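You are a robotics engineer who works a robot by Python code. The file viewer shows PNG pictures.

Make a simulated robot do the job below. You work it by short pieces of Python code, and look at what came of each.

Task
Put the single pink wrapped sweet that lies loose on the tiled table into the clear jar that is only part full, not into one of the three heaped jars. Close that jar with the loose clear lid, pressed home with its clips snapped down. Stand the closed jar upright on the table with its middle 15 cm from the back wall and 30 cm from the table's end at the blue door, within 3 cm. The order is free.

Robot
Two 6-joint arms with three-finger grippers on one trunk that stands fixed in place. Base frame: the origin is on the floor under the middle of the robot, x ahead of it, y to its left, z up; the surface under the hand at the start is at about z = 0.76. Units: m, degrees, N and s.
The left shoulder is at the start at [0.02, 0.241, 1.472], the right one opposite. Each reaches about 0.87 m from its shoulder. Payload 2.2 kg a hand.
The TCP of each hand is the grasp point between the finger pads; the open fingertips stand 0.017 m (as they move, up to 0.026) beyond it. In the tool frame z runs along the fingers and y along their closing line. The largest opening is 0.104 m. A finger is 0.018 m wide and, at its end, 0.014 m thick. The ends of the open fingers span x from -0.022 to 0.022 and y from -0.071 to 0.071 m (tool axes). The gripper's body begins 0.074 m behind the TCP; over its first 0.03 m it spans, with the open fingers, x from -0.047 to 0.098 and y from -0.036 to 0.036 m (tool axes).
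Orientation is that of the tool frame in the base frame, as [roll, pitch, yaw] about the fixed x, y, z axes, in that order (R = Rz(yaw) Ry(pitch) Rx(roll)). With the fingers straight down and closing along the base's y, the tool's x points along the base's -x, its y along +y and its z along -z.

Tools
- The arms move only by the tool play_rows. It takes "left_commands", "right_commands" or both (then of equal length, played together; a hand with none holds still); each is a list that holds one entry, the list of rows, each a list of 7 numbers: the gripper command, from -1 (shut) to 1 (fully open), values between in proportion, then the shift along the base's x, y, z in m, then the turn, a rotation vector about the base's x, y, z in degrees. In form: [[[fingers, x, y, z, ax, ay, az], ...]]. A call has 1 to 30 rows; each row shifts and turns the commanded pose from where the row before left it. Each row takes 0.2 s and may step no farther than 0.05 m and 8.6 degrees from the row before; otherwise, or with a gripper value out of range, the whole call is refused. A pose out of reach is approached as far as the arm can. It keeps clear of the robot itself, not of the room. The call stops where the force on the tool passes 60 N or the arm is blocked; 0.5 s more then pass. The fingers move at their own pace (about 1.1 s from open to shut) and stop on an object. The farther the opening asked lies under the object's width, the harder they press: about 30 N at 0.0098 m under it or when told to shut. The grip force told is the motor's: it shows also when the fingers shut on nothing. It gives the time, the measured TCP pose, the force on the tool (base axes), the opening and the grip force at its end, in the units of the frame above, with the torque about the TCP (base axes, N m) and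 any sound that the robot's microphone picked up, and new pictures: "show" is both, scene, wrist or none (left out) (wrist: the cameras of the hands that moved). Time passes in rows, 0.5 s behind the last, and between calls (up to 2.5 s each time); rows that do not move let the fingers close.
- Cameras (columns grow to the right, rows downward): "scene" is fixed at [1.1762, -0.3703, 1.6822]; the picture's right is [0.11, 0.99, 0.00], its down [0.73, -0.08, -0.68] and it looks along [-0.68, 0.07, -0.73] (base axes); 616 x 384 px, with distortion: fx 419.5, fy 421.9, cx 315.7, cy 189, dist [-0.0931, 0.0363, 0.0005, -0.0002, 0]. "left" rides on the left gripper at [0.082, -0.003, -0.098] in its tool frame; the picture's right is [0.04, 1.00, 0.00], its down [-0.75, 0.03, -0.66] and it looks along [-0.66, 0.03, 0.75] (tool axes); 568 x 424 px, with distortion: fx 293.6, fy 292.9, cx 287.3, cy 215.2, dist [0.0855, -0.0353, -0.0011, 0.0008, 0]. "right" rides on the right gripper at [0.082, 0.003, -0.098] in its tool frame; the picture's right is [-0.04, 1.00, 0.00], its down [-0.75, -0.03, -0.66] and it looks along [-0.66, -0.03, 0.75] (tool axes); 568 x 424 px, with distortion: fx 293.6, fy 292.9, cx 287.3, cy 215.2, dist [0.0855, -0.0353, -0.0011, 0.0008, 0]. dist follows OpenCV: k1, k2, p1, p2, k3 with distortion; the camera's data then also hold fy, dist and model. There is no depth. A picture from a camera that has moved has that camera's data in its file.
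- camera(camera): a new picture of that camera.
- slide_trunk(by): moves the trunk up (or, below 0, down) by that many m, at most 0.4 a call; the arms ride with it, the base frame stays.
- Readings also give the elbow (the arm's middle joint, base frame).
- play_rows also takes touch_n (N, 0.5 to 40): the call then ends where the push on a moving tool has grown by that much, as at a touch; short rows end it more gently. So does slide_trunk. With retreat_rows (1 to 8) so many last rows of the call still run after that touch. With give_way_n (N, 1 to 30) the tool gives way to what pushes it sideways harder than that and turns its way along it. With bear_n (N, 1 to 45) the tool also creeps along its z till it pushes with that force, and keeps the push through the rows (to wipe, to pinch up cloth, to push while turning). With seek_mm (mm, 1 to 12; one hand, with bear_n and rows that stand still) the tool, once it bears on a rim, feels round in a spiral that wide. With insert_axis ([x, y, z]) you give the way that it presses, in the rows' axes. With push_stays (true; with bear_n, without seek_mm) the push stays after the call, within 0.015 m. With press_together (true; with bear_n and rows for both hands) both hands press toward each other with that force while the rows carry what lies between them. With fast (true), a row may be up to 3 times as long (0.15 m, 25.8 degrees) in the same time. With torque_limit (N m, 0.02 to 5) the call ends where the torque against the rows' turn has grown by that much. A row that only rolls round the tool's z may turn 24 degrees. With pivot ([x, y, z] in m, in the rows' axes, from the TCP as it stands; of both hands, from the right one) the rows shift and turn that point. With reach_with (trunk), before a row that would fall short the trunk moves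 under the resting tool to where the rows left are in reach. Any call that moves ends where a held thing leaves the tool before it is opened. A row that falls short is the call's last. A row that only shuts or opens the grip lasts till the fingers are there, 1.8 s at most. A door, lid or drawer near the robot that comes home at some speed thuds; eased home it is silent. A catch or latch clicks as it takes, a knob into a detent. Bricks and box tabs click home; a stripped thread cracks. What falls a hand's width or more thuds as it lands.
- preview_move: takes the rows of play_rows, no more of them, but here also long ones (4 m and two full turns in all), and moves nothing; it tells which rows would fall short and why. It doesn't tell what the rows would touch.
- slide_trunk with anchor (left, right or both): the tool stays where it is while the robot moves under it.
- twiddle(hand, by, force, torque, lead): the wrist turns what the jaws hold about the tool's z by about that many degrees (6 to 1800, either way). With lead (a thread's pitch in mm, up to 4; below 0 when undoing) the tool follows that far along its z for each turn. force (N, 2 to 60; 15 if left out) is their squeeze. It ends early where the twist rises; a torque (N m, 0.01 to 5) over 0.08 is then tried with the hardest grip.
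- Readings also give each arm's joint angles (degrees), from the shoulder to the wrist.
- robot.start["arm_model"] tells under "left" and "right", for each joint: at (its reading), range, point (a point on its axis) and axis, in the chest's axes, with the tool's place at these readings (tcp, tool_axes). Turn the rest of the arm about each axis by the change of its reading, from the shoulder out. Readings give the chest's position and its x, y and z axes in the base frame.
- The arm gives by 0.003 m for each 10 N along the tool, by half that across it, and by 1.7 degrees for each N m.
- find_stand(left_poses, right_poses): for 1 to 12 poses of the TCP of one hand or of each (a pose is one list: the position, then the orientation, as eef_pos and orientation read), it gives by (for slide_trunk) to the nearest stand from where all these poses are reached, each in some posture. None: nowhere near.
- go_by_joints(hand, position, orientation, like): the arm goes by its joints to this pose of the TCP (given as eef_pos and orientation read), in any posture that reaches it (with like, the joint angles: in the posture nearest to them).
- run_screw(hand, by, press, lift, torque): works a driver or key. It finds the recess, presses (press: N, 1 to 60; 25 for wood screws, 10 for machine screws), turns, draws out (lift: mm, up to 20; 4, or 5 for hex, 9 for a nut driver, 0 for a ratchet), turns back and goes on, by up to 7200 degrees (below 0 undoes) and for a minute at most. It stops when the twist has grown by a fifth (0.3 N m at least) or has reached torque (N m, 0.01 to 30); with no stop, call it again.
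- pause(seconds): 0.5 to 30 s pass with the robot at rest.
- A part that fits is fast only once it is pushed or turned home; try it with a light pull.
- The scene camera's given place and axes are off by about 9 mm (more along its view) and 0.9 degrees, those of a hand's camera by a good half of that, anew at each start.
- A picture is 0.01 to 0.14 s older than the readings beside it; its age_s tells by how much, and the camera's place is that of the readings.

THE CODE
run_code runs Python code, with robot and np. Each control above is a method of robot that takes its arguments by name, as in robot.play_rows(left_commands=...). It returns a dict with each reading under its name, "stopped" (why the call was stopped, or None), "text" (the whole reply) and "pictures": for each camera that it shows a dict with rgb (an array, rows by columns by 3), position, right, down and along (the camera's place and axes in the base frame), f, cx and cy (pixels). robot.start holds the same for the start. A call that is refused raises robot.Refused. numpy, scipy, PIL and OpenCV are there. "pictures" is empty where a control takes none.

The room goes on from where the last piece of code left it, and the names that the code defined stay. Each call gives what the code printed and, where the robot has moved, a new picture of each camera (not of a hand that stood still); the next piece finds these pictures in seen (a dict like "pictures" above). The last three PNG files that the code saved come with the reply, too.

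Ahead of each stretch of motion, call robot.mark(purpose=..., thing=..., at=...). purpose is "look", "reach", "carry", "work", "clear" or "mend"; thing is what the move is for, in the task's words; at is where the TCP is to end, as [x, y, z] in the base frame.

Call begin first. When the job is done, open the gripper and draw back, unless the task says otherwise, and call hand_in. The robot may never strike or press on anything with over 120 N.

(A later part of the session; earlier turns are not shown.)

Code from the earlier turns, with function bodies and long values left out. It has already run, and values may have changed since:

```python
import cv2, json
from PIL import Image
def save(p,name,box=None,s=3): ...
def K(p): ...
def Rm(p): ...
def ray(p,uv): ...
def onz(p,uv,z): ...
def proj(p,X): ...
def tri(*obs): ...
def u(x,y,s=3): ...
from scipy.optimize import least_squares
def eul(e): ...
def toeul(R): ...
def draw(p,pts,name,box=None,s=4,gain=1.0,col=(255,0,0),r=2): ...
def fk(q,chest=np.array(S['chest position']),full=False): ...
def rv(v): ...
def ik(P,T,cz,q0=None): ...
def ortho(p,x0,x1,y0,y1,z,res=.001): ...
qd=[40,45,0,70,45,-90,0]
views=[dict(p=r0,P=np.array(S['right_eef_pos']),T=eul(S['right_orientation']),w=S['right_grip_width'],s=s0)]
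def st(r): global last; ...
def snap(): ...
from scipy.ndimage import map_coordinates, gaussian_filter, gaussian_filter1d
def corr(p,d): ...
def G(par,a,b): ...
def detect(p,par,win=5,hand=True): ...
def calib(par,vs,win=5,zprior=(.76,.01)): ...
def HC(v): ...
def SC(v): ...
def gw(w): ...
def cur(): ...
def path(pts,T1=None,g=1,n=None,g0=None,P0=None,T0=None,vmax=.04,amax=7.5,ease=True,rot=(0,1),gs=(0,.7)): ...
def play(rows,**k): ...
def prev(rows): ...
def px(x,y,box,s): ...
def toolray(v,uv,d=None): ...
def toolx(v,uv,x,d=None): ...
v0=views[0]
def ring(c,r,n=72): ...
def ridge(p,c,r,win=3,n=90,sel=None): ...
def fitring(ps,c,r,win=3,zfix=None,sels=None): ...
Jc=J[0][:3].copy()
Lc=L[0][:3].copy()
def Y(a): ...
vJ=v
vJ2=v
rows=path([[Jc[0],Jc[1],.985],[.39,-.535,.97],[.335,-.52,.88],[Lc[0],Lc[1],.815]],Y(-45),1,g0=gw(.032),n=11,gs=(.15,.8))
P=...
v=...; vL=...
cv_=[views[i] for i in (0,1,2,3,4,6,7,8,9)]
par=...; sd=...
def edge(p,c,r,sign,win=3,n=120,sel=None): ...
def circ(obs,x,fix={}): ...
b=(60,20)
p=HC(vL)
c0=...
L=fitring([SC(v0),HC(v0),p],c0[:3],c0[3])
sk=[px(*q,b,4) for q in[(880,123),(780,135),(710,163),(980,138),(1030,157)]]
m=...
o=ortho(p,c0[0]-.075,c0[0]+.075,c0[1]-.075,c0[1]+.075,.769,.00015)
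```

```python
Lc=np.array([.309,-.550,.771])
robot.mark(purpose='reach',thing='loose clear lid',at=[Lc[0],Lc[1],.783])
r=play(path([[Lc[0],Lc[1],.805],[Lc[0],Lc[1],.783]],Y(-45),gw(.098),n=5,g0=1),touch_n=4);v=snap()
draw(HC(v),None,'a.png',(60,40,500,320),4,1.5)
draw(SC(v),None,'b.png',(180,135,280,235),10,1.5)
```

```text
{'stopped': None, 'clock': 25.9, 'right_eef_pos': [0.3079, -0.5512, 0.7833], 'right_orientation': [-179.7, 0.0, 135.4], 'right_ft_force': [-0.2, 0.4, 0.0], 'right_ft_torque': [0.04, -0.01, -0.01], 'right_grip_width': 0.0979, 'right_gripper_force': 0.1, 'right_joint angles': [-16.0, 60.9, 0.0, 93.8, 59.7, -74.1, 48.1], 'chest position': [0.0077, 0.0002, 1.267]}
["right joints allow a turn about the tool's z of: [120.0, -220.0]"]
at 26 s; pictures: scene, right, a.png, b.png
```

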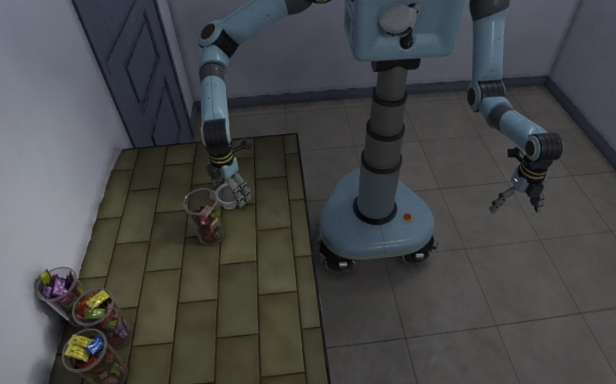

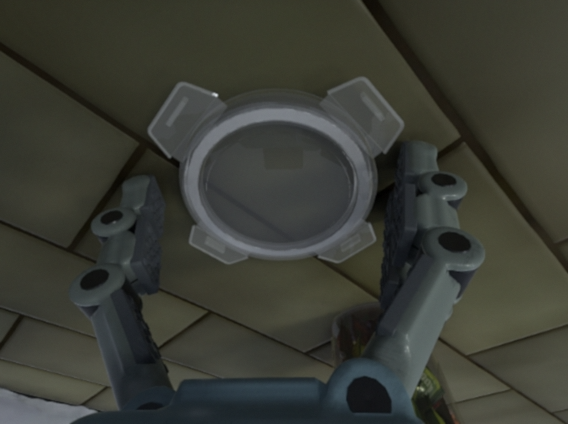

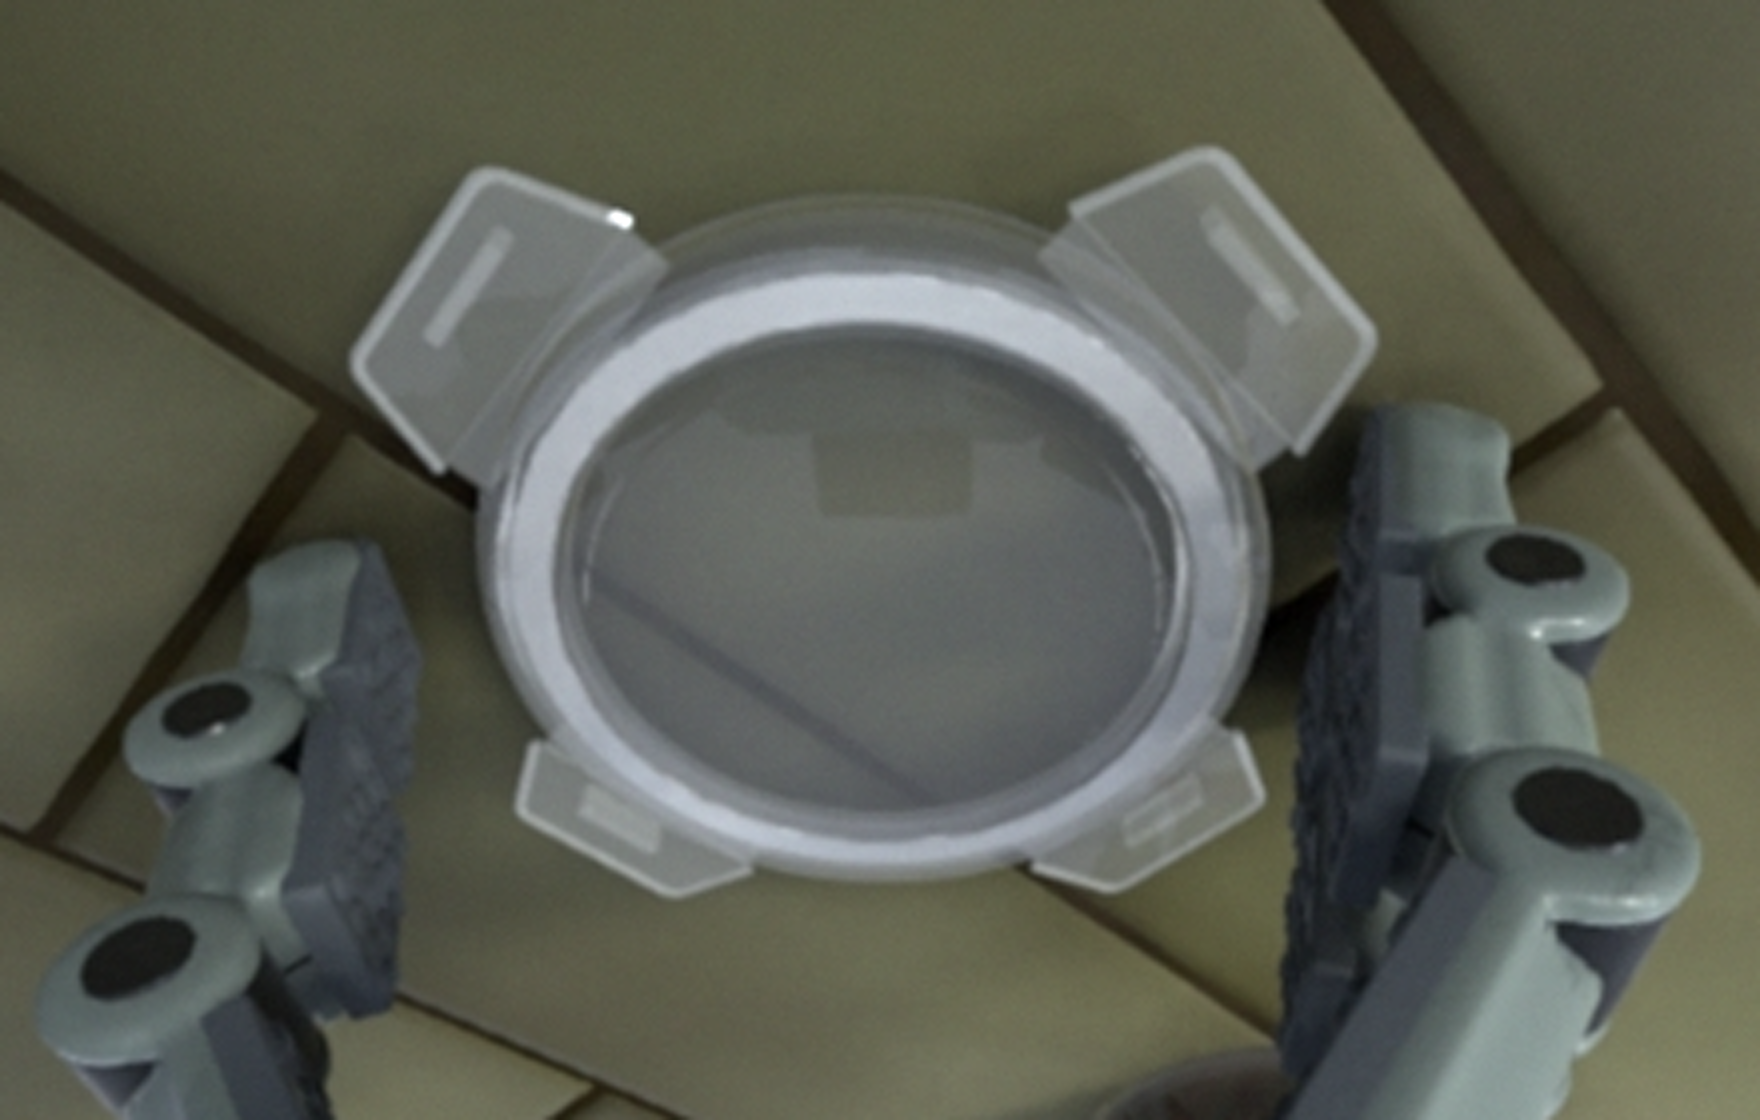

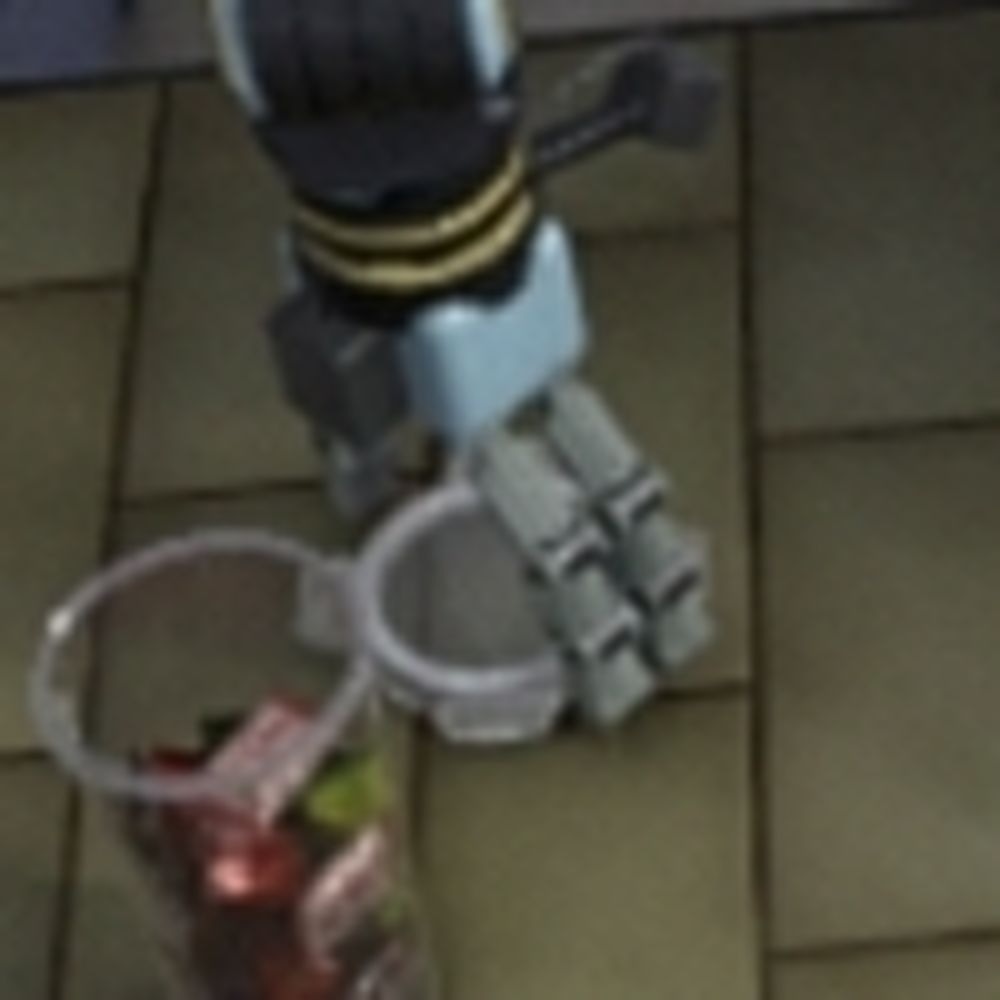

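```python
vL2=v
r=play([[gw(.074),0,0,0,0,0,0]]);v=snap();vL3=v
draw(HC(v),None,'a.png',(60,40,500,320),4,1.5)
draw(SC(v),None,'b.png',(180,135,280,235),10,1.5)
b=(60,40)
for uv,x in[((372,543),.009),((420,655),-.009),((332,665),.009),((1368,412),.022),((1378,540),.022)]: print(toolx(vL2,px(*uv,b,4),x))
```

```text
{'stopped': None, 'clock': 26.7, 'right_eef_pos': [0.308, -0.5514, 0.783], 'right_orientation': [-179.7, 0.0, 135.4], 'right_ft_force': [0.8, 0.1, -0.6], 'right_ft_torque': [0.03, -0.01, 0.04], 'right_grip_width': 0.0868, 'right_gripper_force': 29.4, 'right_joint angles': [-15.9, 60.8, 0.0, 93.7, 59.6, -74.2, 47.9], 'chest position': [0.0077, 0.0002, 1.267]}
["right joints allow a turn about the tool's z of: [120.0, -220.0]"]
[ 0.009  -0.0575  0.02  ]
[-0.009  -0.058   0.0213]
[ 0.009  -0.0535 -0.003 ]
[0.022  0.0564 0.02  ]
[ 0.022   0.0505 -0.0046]
at 27 s; pictures: scene, right, a.png, b.png
```

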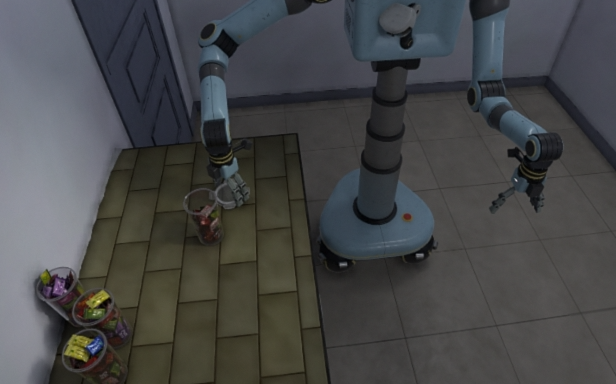

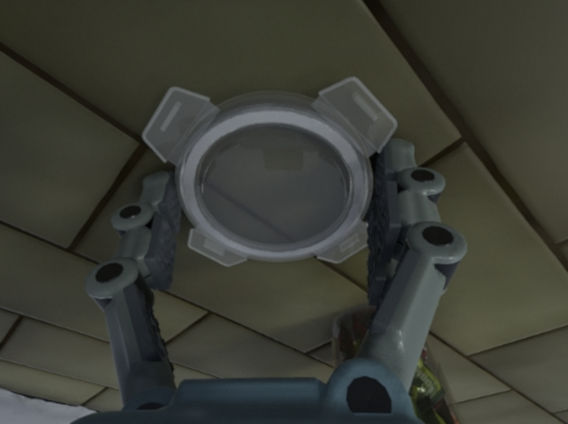

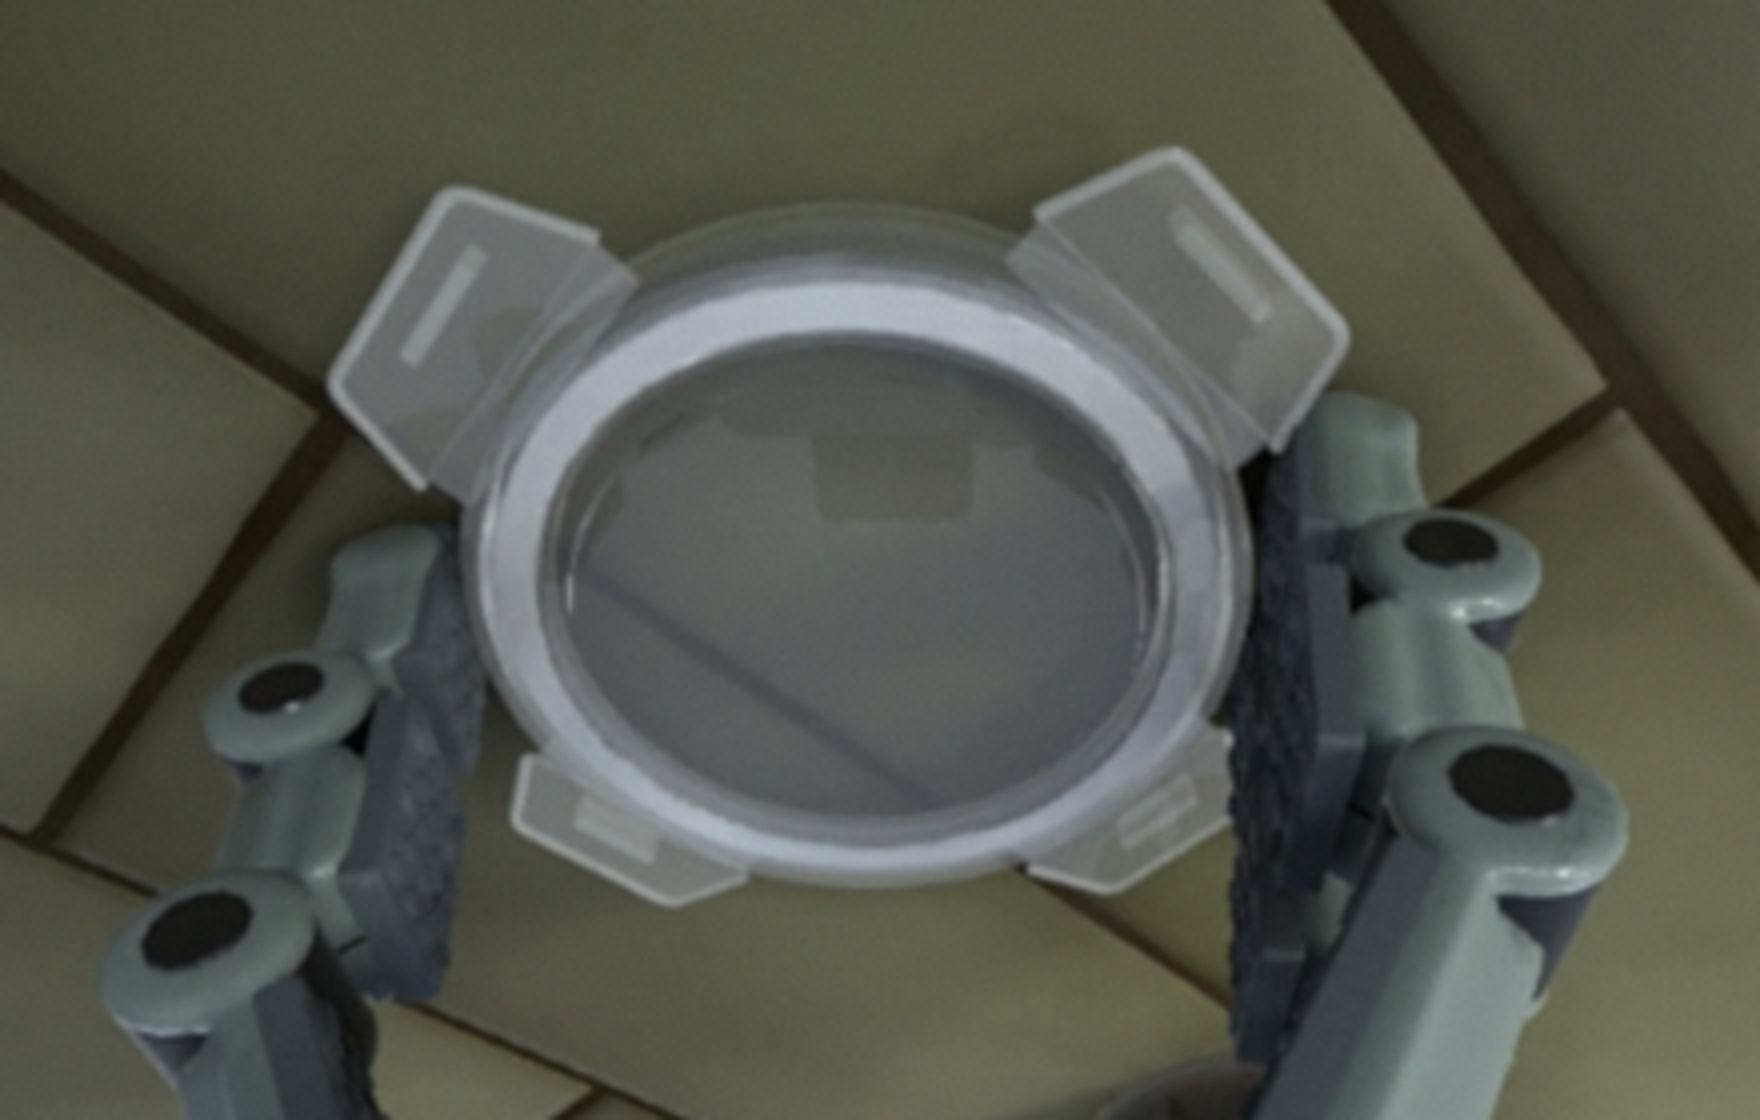

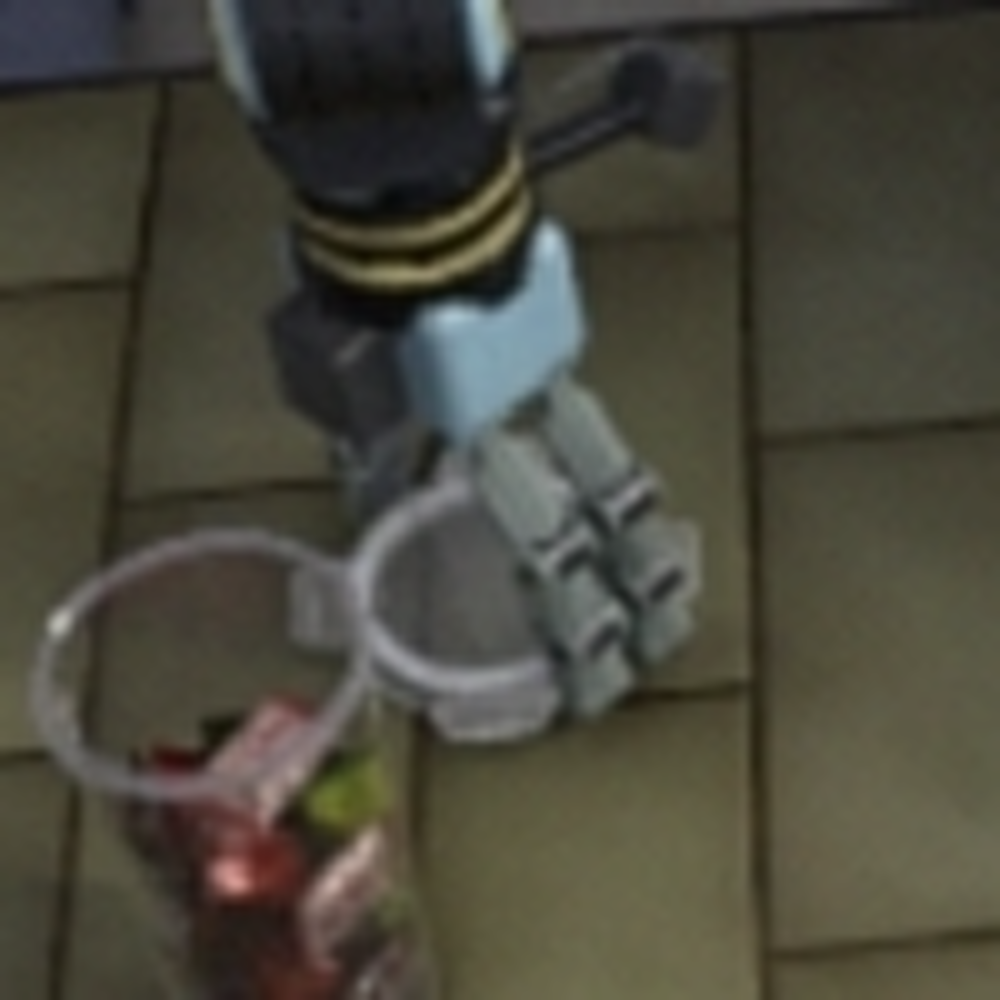

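```python
def toolcam(v):
    p=dict(HC(v));T=v['T'];p['position']=T.T@(p['position']-v['P'])
    for k in('right','down','along'):p[k]=T.T@p[k]
    return p
def lidfit(p,c,z):
    out=[]
    for r,sg in((.0378,1),(.0428,-1)):
        x=np.r_[c[:2],z,r]
        for w in(4,2.5,2):x=circ([(p,edge(p,x[:3],x[3],sg,w))],x,{2:z})
        out.append(x)
    return out
print(lidfit(HC(vL),Lc,.771),lidfit(HC(vL2),Lc,.771))
o=lidfit(HC(vL3),Lc+[-.001,-.002,0],.771);print(o)
off=vL3['T'].T@((o[0][:3]+o[1][:3])/2-vL3['P']);print('in hand',off)
J=fitring([SC(v0),HC(v0)],Jc+[-.001,.003,0],.0415);print(J)
ims=[]
for vv in(vJ,vJ2):
    o=np.clip(ortho(HC(vv),.452-.055,.452+.055,-.6-.055,-.6+.055,.906,.000125)*1.7,0,255).astype(np.uint8)
    for rr in(.039,.044):cv2.circle(o,(440,440),int(rr/.000125),(255,0,0),1)
    ims.append(o)
Image.fromarray(np.hstack(ims)).save('a.png')
draw(HC(vJ2),None,'b.png',(180,75,310,205),9,1.8)
```

```text
[array([ 0.3089, -0.55  ,  0.771 ,  0.0375]), array([ 0.3088, -0.5498,  0.771 ,  0.0421])] [array([ 0.3089, -0.5498,  0.771 ,  0.0374]), array([ 0.3089, -0.5496,  0.771 ,  0.042 ])]
[array([ 0.3081, -0.5518,  0.771 ,  0.0374]), array([ 0.308 , -0.5516,  0.771 ,  0.042 ])]
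in hand [-0.0002 -0.0001  0.012 ]
(array([ 0.453 , -0.5997,  0.905 ,  0.0415]), 177, np.float64(0.34))
at 27 s; pictures: a.png, b.png
```

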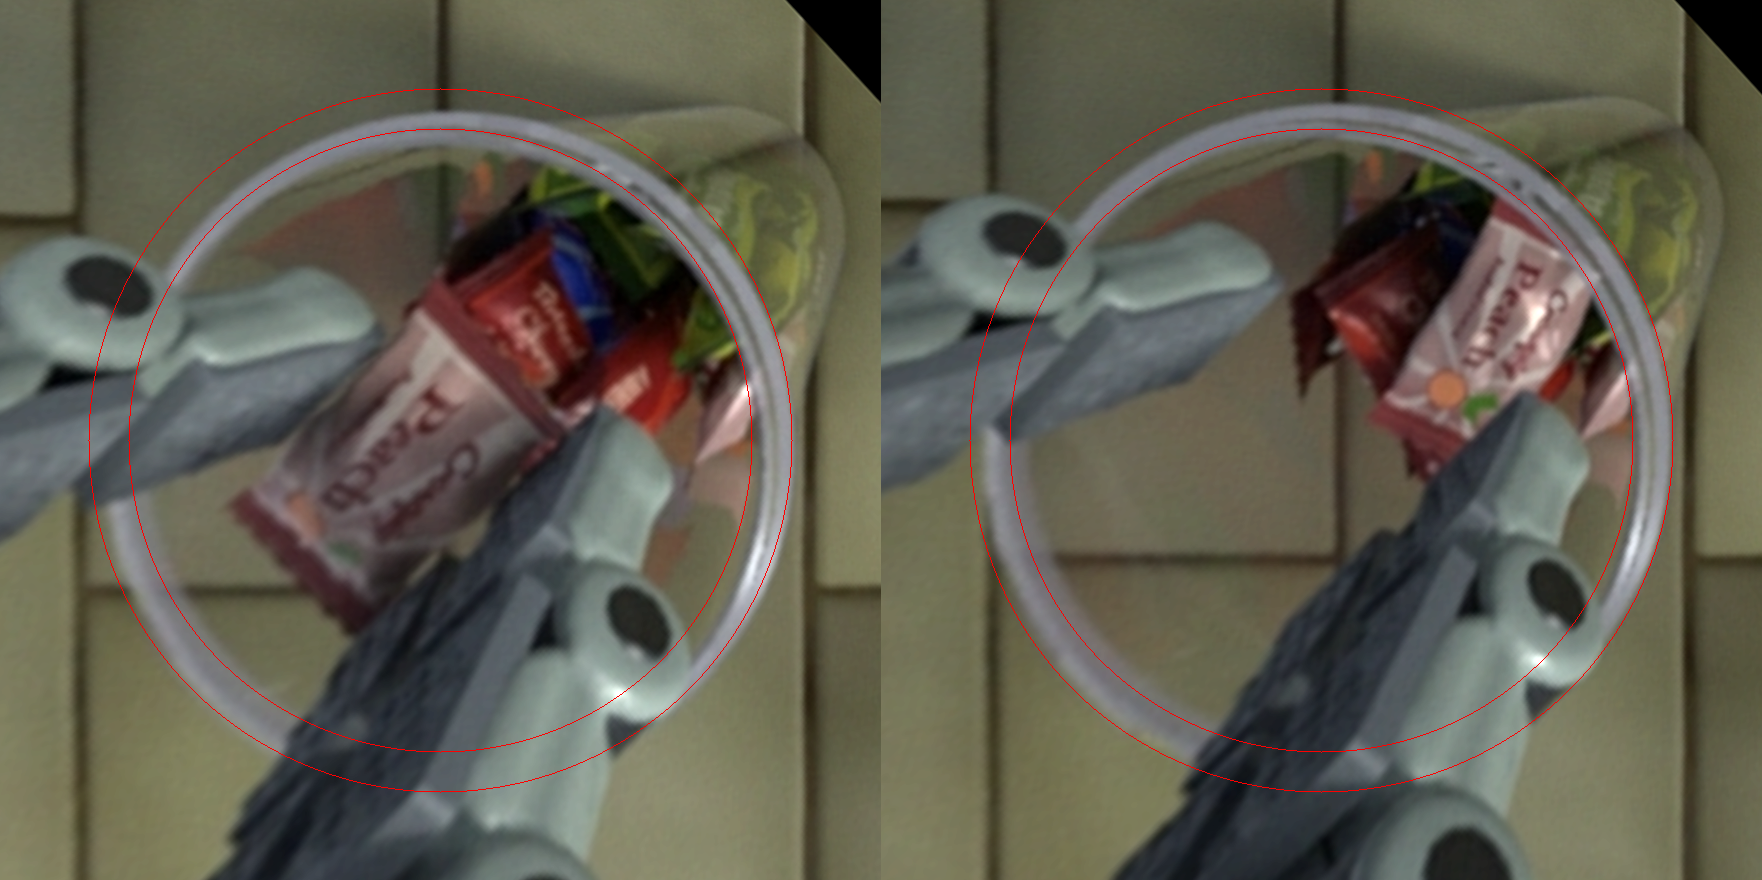

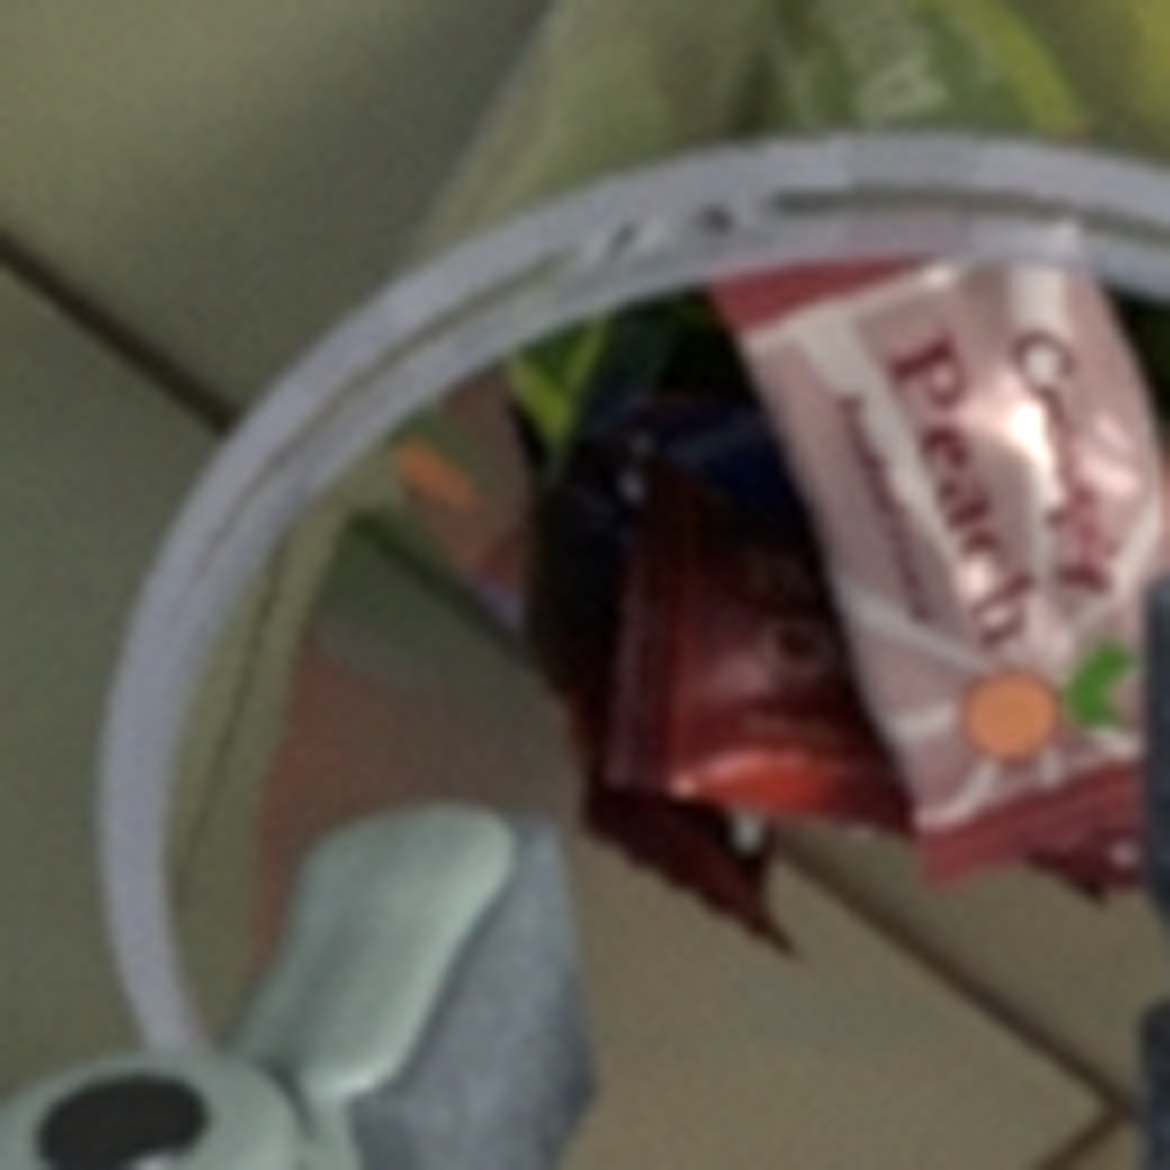

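```python
Jc=np.array([.4535,-.5995,.906]);GL=gw(.074)
rows=path([[.308,-.548,.84],[.335,-.495,.95],[.355,-.51,.995],[Jc[0],Jc[1],.985],[Jc[0],Jc[1],.945]],None,GL,n=14)
P=cur()[0].copy();m=0
for w in rows:
    P+=w[1:4];q,e,_=ik(P-[.008,0,0],Y(-45),1.267,qd);m=max(m,q[1]);print(P,round(np.linalg.norm(P[:2]-Jc[:2]),3),q,e)
prev(rows)
```

```text
[ 0.3083 -0.5502  0.7938] 0.153 [-18.4  62.6   0.   94.9  61.3 -73.9  49.5] 0.0
[ 0.3097 -0.5472  0.8097] 0.153 [-19.9  66.1   0.   97.3  63.9 -73.2  51.9] 0.0
[ 0.3125 -0.5425  0.8296] 0.152 [-21.6  70.7   0.  100.1  67.4 -72.   55. ] 0.0
[ 0.3169 -0.5367  0.8528] 0.15 [-23.7  76.8   0.  102.9  71.8 -69.8  58.4] 0.0
[ 0.3235 -0.5308  0.8783] 0.147 [-27.8  86.3   0.  105.3  78.6 -64.2  62. ] 0.0
[ 0.333  -0.5266  0.905 ] 0.141 [-26.1  90.    0.  106.3  82.3 -65.6  63. ] 2.0
[ 0.3466 -0.5261  0.9313] 0.13 [-21.2  90.    0.  106.3  83.8 -69.9  62.4] 0.7
[ 0.365  -0.5321  0.9536] 0.111 [ -5.6  76.7   0.  103.7  75.8 -87.7  58.4] 0.0
[ 0.3866 -0.5446  0.9675] 0.087 [  5.7  67.9   0.   98.6  68.9 -98.9  53. ] 0.0
[ 0.4078 -0.5603  0.9727] 0.06 [  14.2   61.4    0.    92.1   61.9 -105.2   46.9] 0.0
[ 0.4265 -0.5756  0.9711] 0.036 [  20.5   56.8    0.    85.5   55.5 -108.    41.1] 0.0
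[ 0.4413 -0.5886  0.9648] 0.016 [  25.    53.4    0.    79.5   50.1 -108.5   36.1] 0.0
[ 0.4508 -0.5971  0.955 ] 0.004 [  27.6   51.3    0.    75.    46.5 -107.7   32.8] 0.0
[ 0.4535 -0.5995  0.945 ] 0.0 [  27.8   50.3    0.    73.2   45.2 -106.5   31.6] 0.0
right hand would fall short: row 6 (row 6: the arm can't take that pose from this posture; short by 0.01 m and 0.0 degrees; another posture of the arm reaches the last pose; with reach_with the robot looks for a place from which the rows are in reach)
at 27 s; pictures: scene
```

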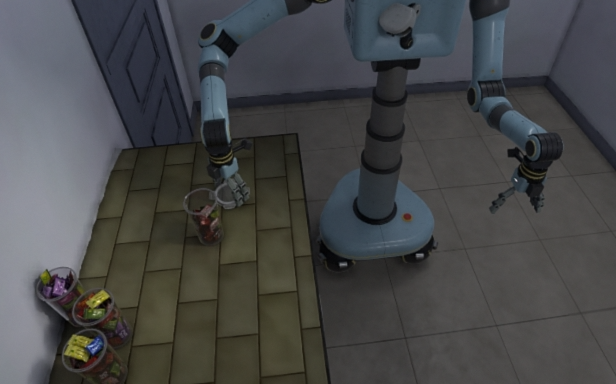

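```python
rows=path([[.312,-.547,.83],[.375,-.485,.89],[.372,-.50,.99],[Jc[0]-.005,Jc[1]+.005,.985],[Jc[0],Jc[1],.944]],None,GL,n=14)
P=cur()[0].copy();m=0;cl=1
for w in rows:
    P+=w[1:4];q,e,_=ik(P-[.008,0,0],Y(-45),1.267,qd);m=max(m,q[1]);d=np.linalg.norm(P[:2]-Jc[:2]);print(P,round(d,3),q[1],e)
    if P[2]<.94:cl=min(cl,d)
t=robot.preview_move(right_commands=[rows])['text'];print(t,m,cl)
if m<76 and cl>.11 and 'every row' in t:
    robot.mark(purpose='carry',thing='loose clear lid',at=[Jc[0],Jc[1],.92])
    r=play(rows);v=snap();vH=v
    draw(HC(v),ring(Jc,.0415),'a.png',(110,30,450,290),5,1.6)
    draw(SC(v),None,'b.png',(160,135,270,255),8,1.5)
```

```text
[ 0.3097 -0.5496  0.7929] 0.152 62.0 0.0
[ 0.3143 -0.5451  0.8069] 0.149 63.8 0.0
[ 0.3217 -0.5385  0.8238] 0.145 65.3 0.0
[ 0.3311 -0.531   0.8433] 0.14 66.2 0.0
[ 0.3423 -0.5242  0.8652] 0.134 66.6 0.0
[ 0.3548 -0.5198  0.8889] 0.127 66.4 0.0
[ 0.3686 -0.5199  0.9132] 0.116 65.3 0.0
[ 0.3837 -0.526   0.9359] 0.101 63.5 0.0
[ 0.3999 -0.5383  0.9538] 0.081 60.9 0.0
[ 0.4161 -0.5549  0.9642] 0.058 58.0 0.0
[ 0.4309 -0.5721  0.9666] 0.036 55.2 0.0
[ 0.4429 -0.5868  0.9622] 0.017 52.9 0.0
[ 0.4507 -0.5963  0.9532] 0.004 51.2 0.0
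[ 0.4535 -0.5995  0.944 ] 0.0 50.3 0.0
every row is in reach 66.6 0.1013676779544299
at 27 s; pictures: scene
```

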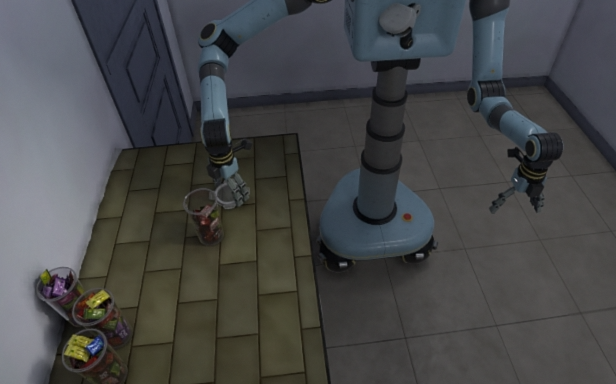

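```python
rows=path([[.312,-.547,.83],[.368,-.475,.895],[.364,-.488,1.0],[Jc[0]-.005,Jc[1]+.005,.985],[Jc[0],Jc[1],.944]],None,GL,n=14)
P=cur()[0].copy();m=0;cl=1
for w in rows:
    P+=w[1:4];q,e,_=ik(P-[.008,0,0],Y(-45),1.267,qd);m=max(m,q[1]);d=np.linalg.norm(P[:2]-Jc[:2])
    if P[2]<.94:cl=min(cl,d)
t=robot.preview_move(right_commands=[rows])['text'];print(t,m,cl)
if m<76 and cl>.11 and 'every row' in t:
    robot.mark(purpose='carry',thing='loose clear lid',at=[Jc[0],Jc[1],.92])
    r=play(rows);v=snap();vH=v
    draw(HC(v),ring(Jc,.0415),'a.png',(110,30,450,290),5,1.6)
    draw(SC(v),None,'b.png',(160,135,270,255),8,1.5)
```

```text
every row is in reach 68.1 0.12351208881425994
{'stopped': None, 'clock': 29.9, 'right_eef_pos': [0.4532, -0.598, 0.9418], 'right_orientation': [-179.7, 0.1, 135.4], 'right_ft_force': [-0.3, 0.1, -0.1], 'right_ft_torque': [0.01, 0.0, 0.0], 'right_grip_width': 0.0868, 'right_gripper_force': 29.9, 'right_joint angles': [29.2, 50.4, 0.0, 73.7, 45.3, -106.5, 31.5], 'chest position': [0.0078, 0.0001, 1.267]}
["right joints allow a turn about the tool's z of: [140.0, -200.0]"]
at 30 s; pictures: scene, right, a.png, b.png
```

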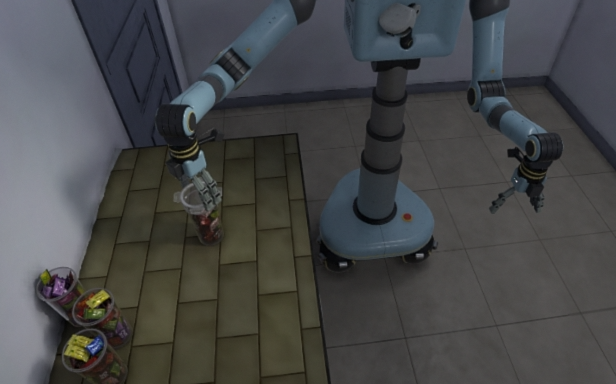

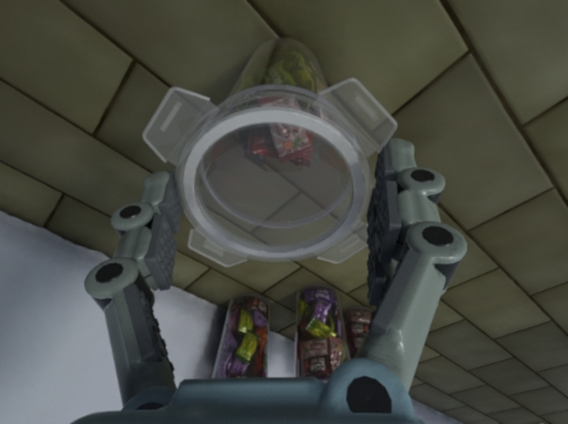

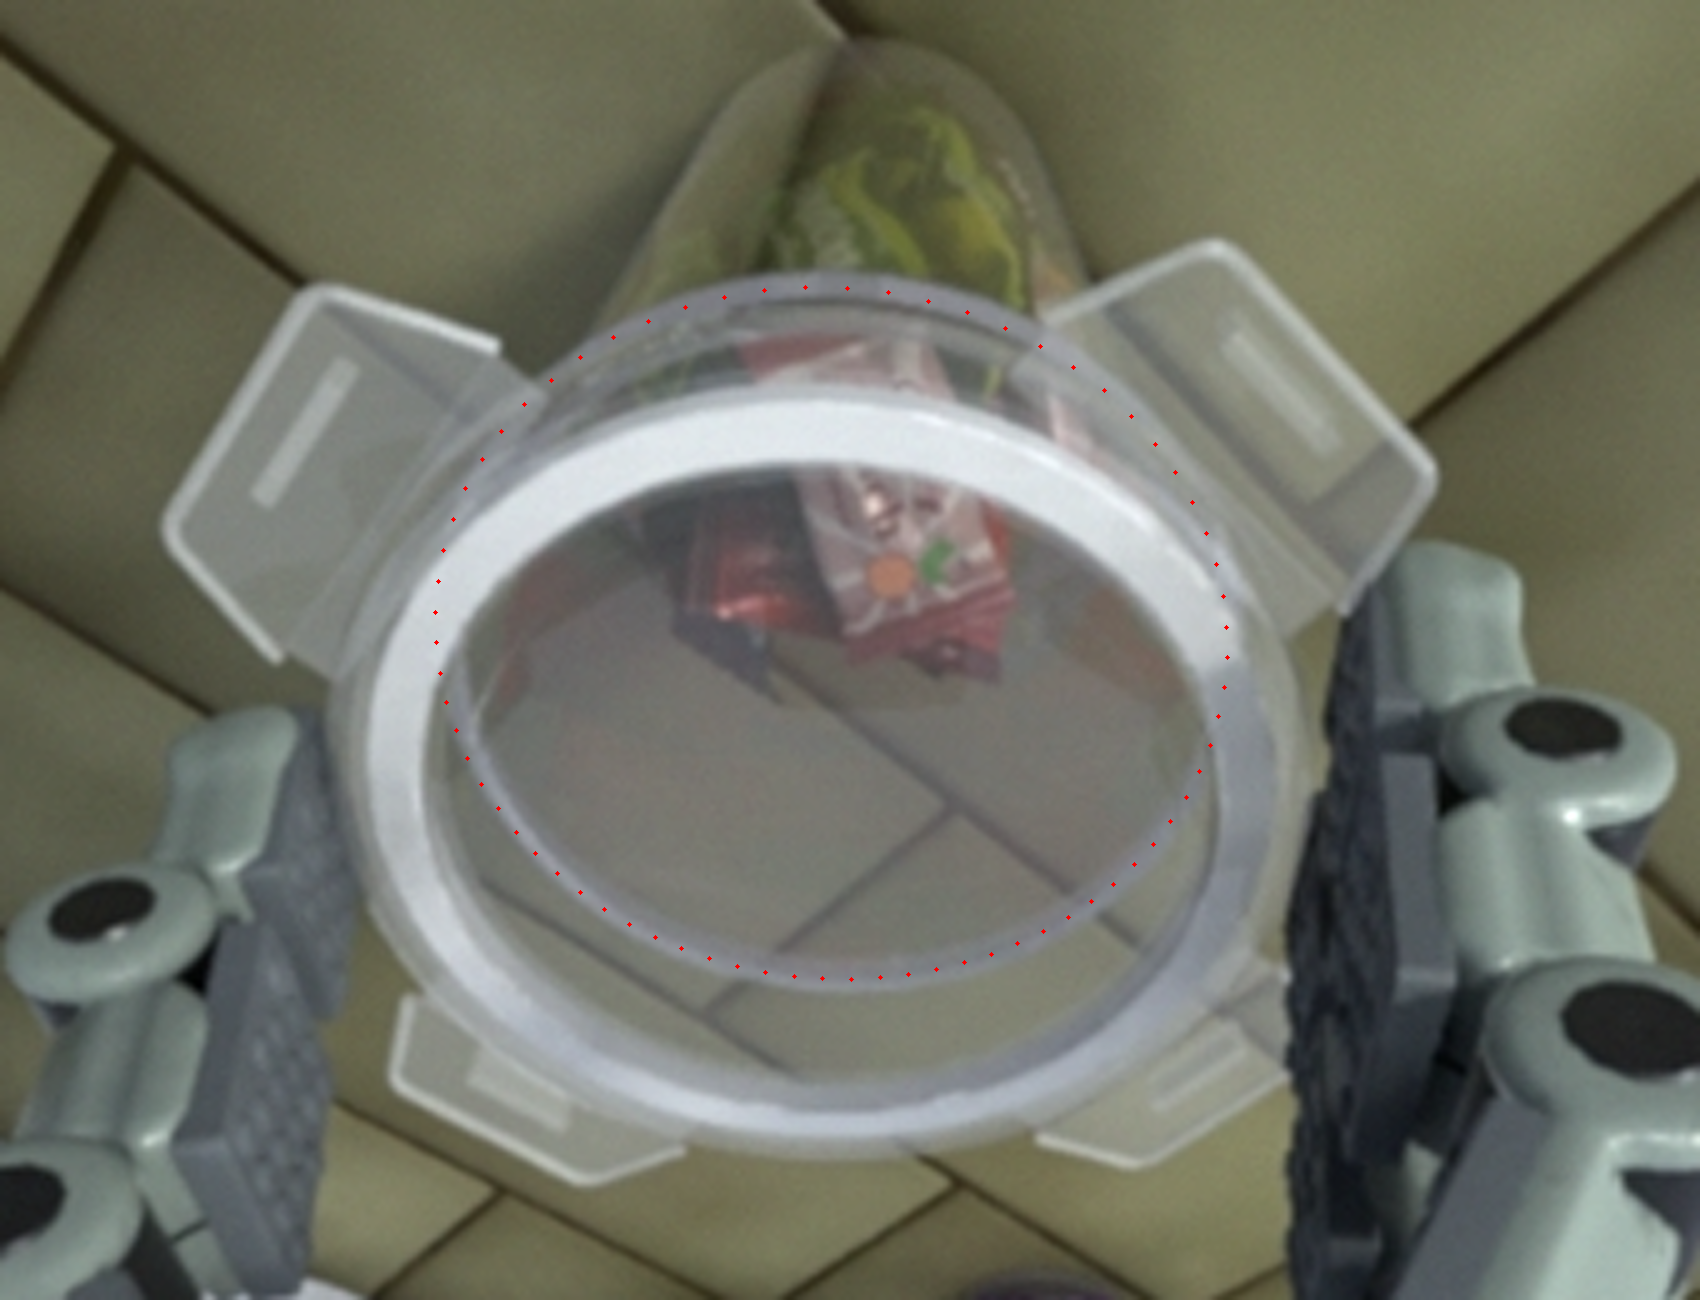

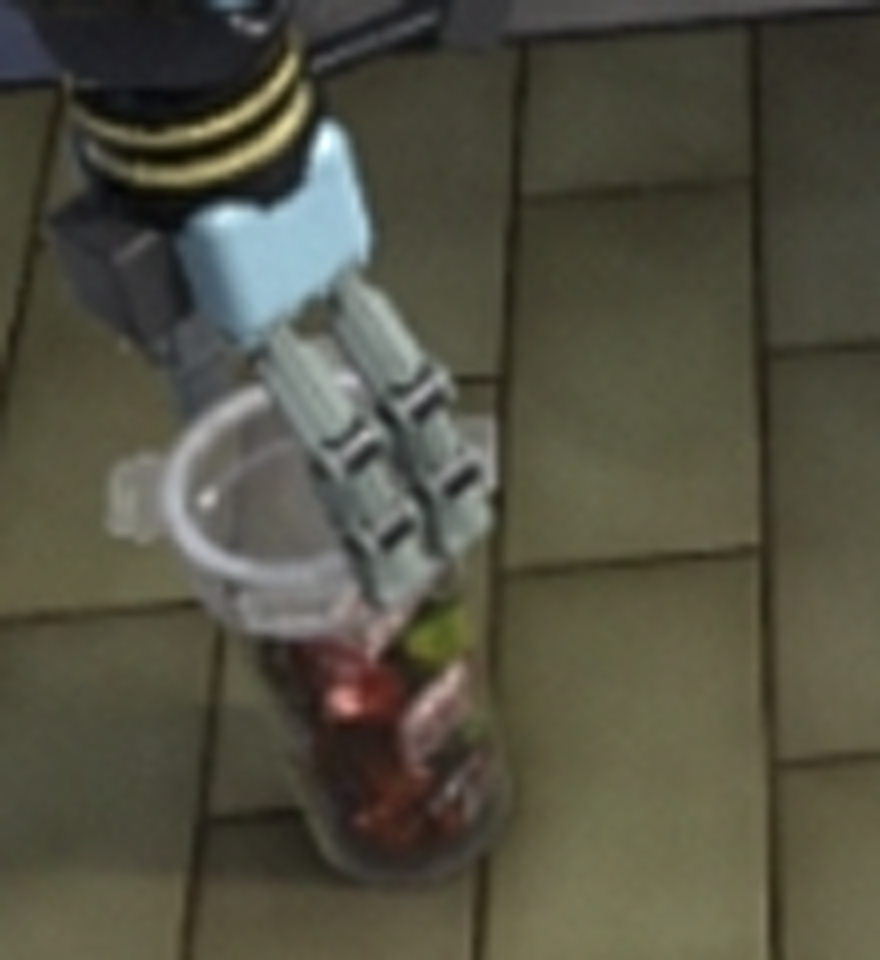

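```python
r=play([[GL,.0006,-.0006,-.005,0,0,0],[GL,.0003,-.0001,-.005,0,0,0]],touch_n=3);v=snap()
Jc=np.array([.454,-.5995,.905])
draw(HC(v),ring(Jc,.040),'a.png',(110,30,450,290),5,1.6)
print(lidfit(toolcam(v),[0,0],.012))
```

```text
{'stopped': None, 'clock': 30.8, 'right_eef_pos': [0.4546, -0.598, 0.9315], 'right_orientation': [-179.7, 0.0, 135.4], 'right_ft_force': [-0.2, -0.6, -0.9], 'right_ft_torque': [0.0, 0.0, -0.02], 'right_grip_width': 0.0868, 'right_gripper_force': 29.3, 'right_joint angles': [29.0, 49.7, 0.0, 72.4, 44.5, -105.2, 30.7], 'chest position': [0.0078, 0.0002, 1.267]}
["right joints allow a turn about the tool's z of: [140.0, -200.0]"]
[array([-0.0012,  0.0004,  0.012 ,  0.0392]), array([-0.0025,  0.0009,  0.012 ,  0.0435])]
at 31 s; pictures: scene, right, a.png
```

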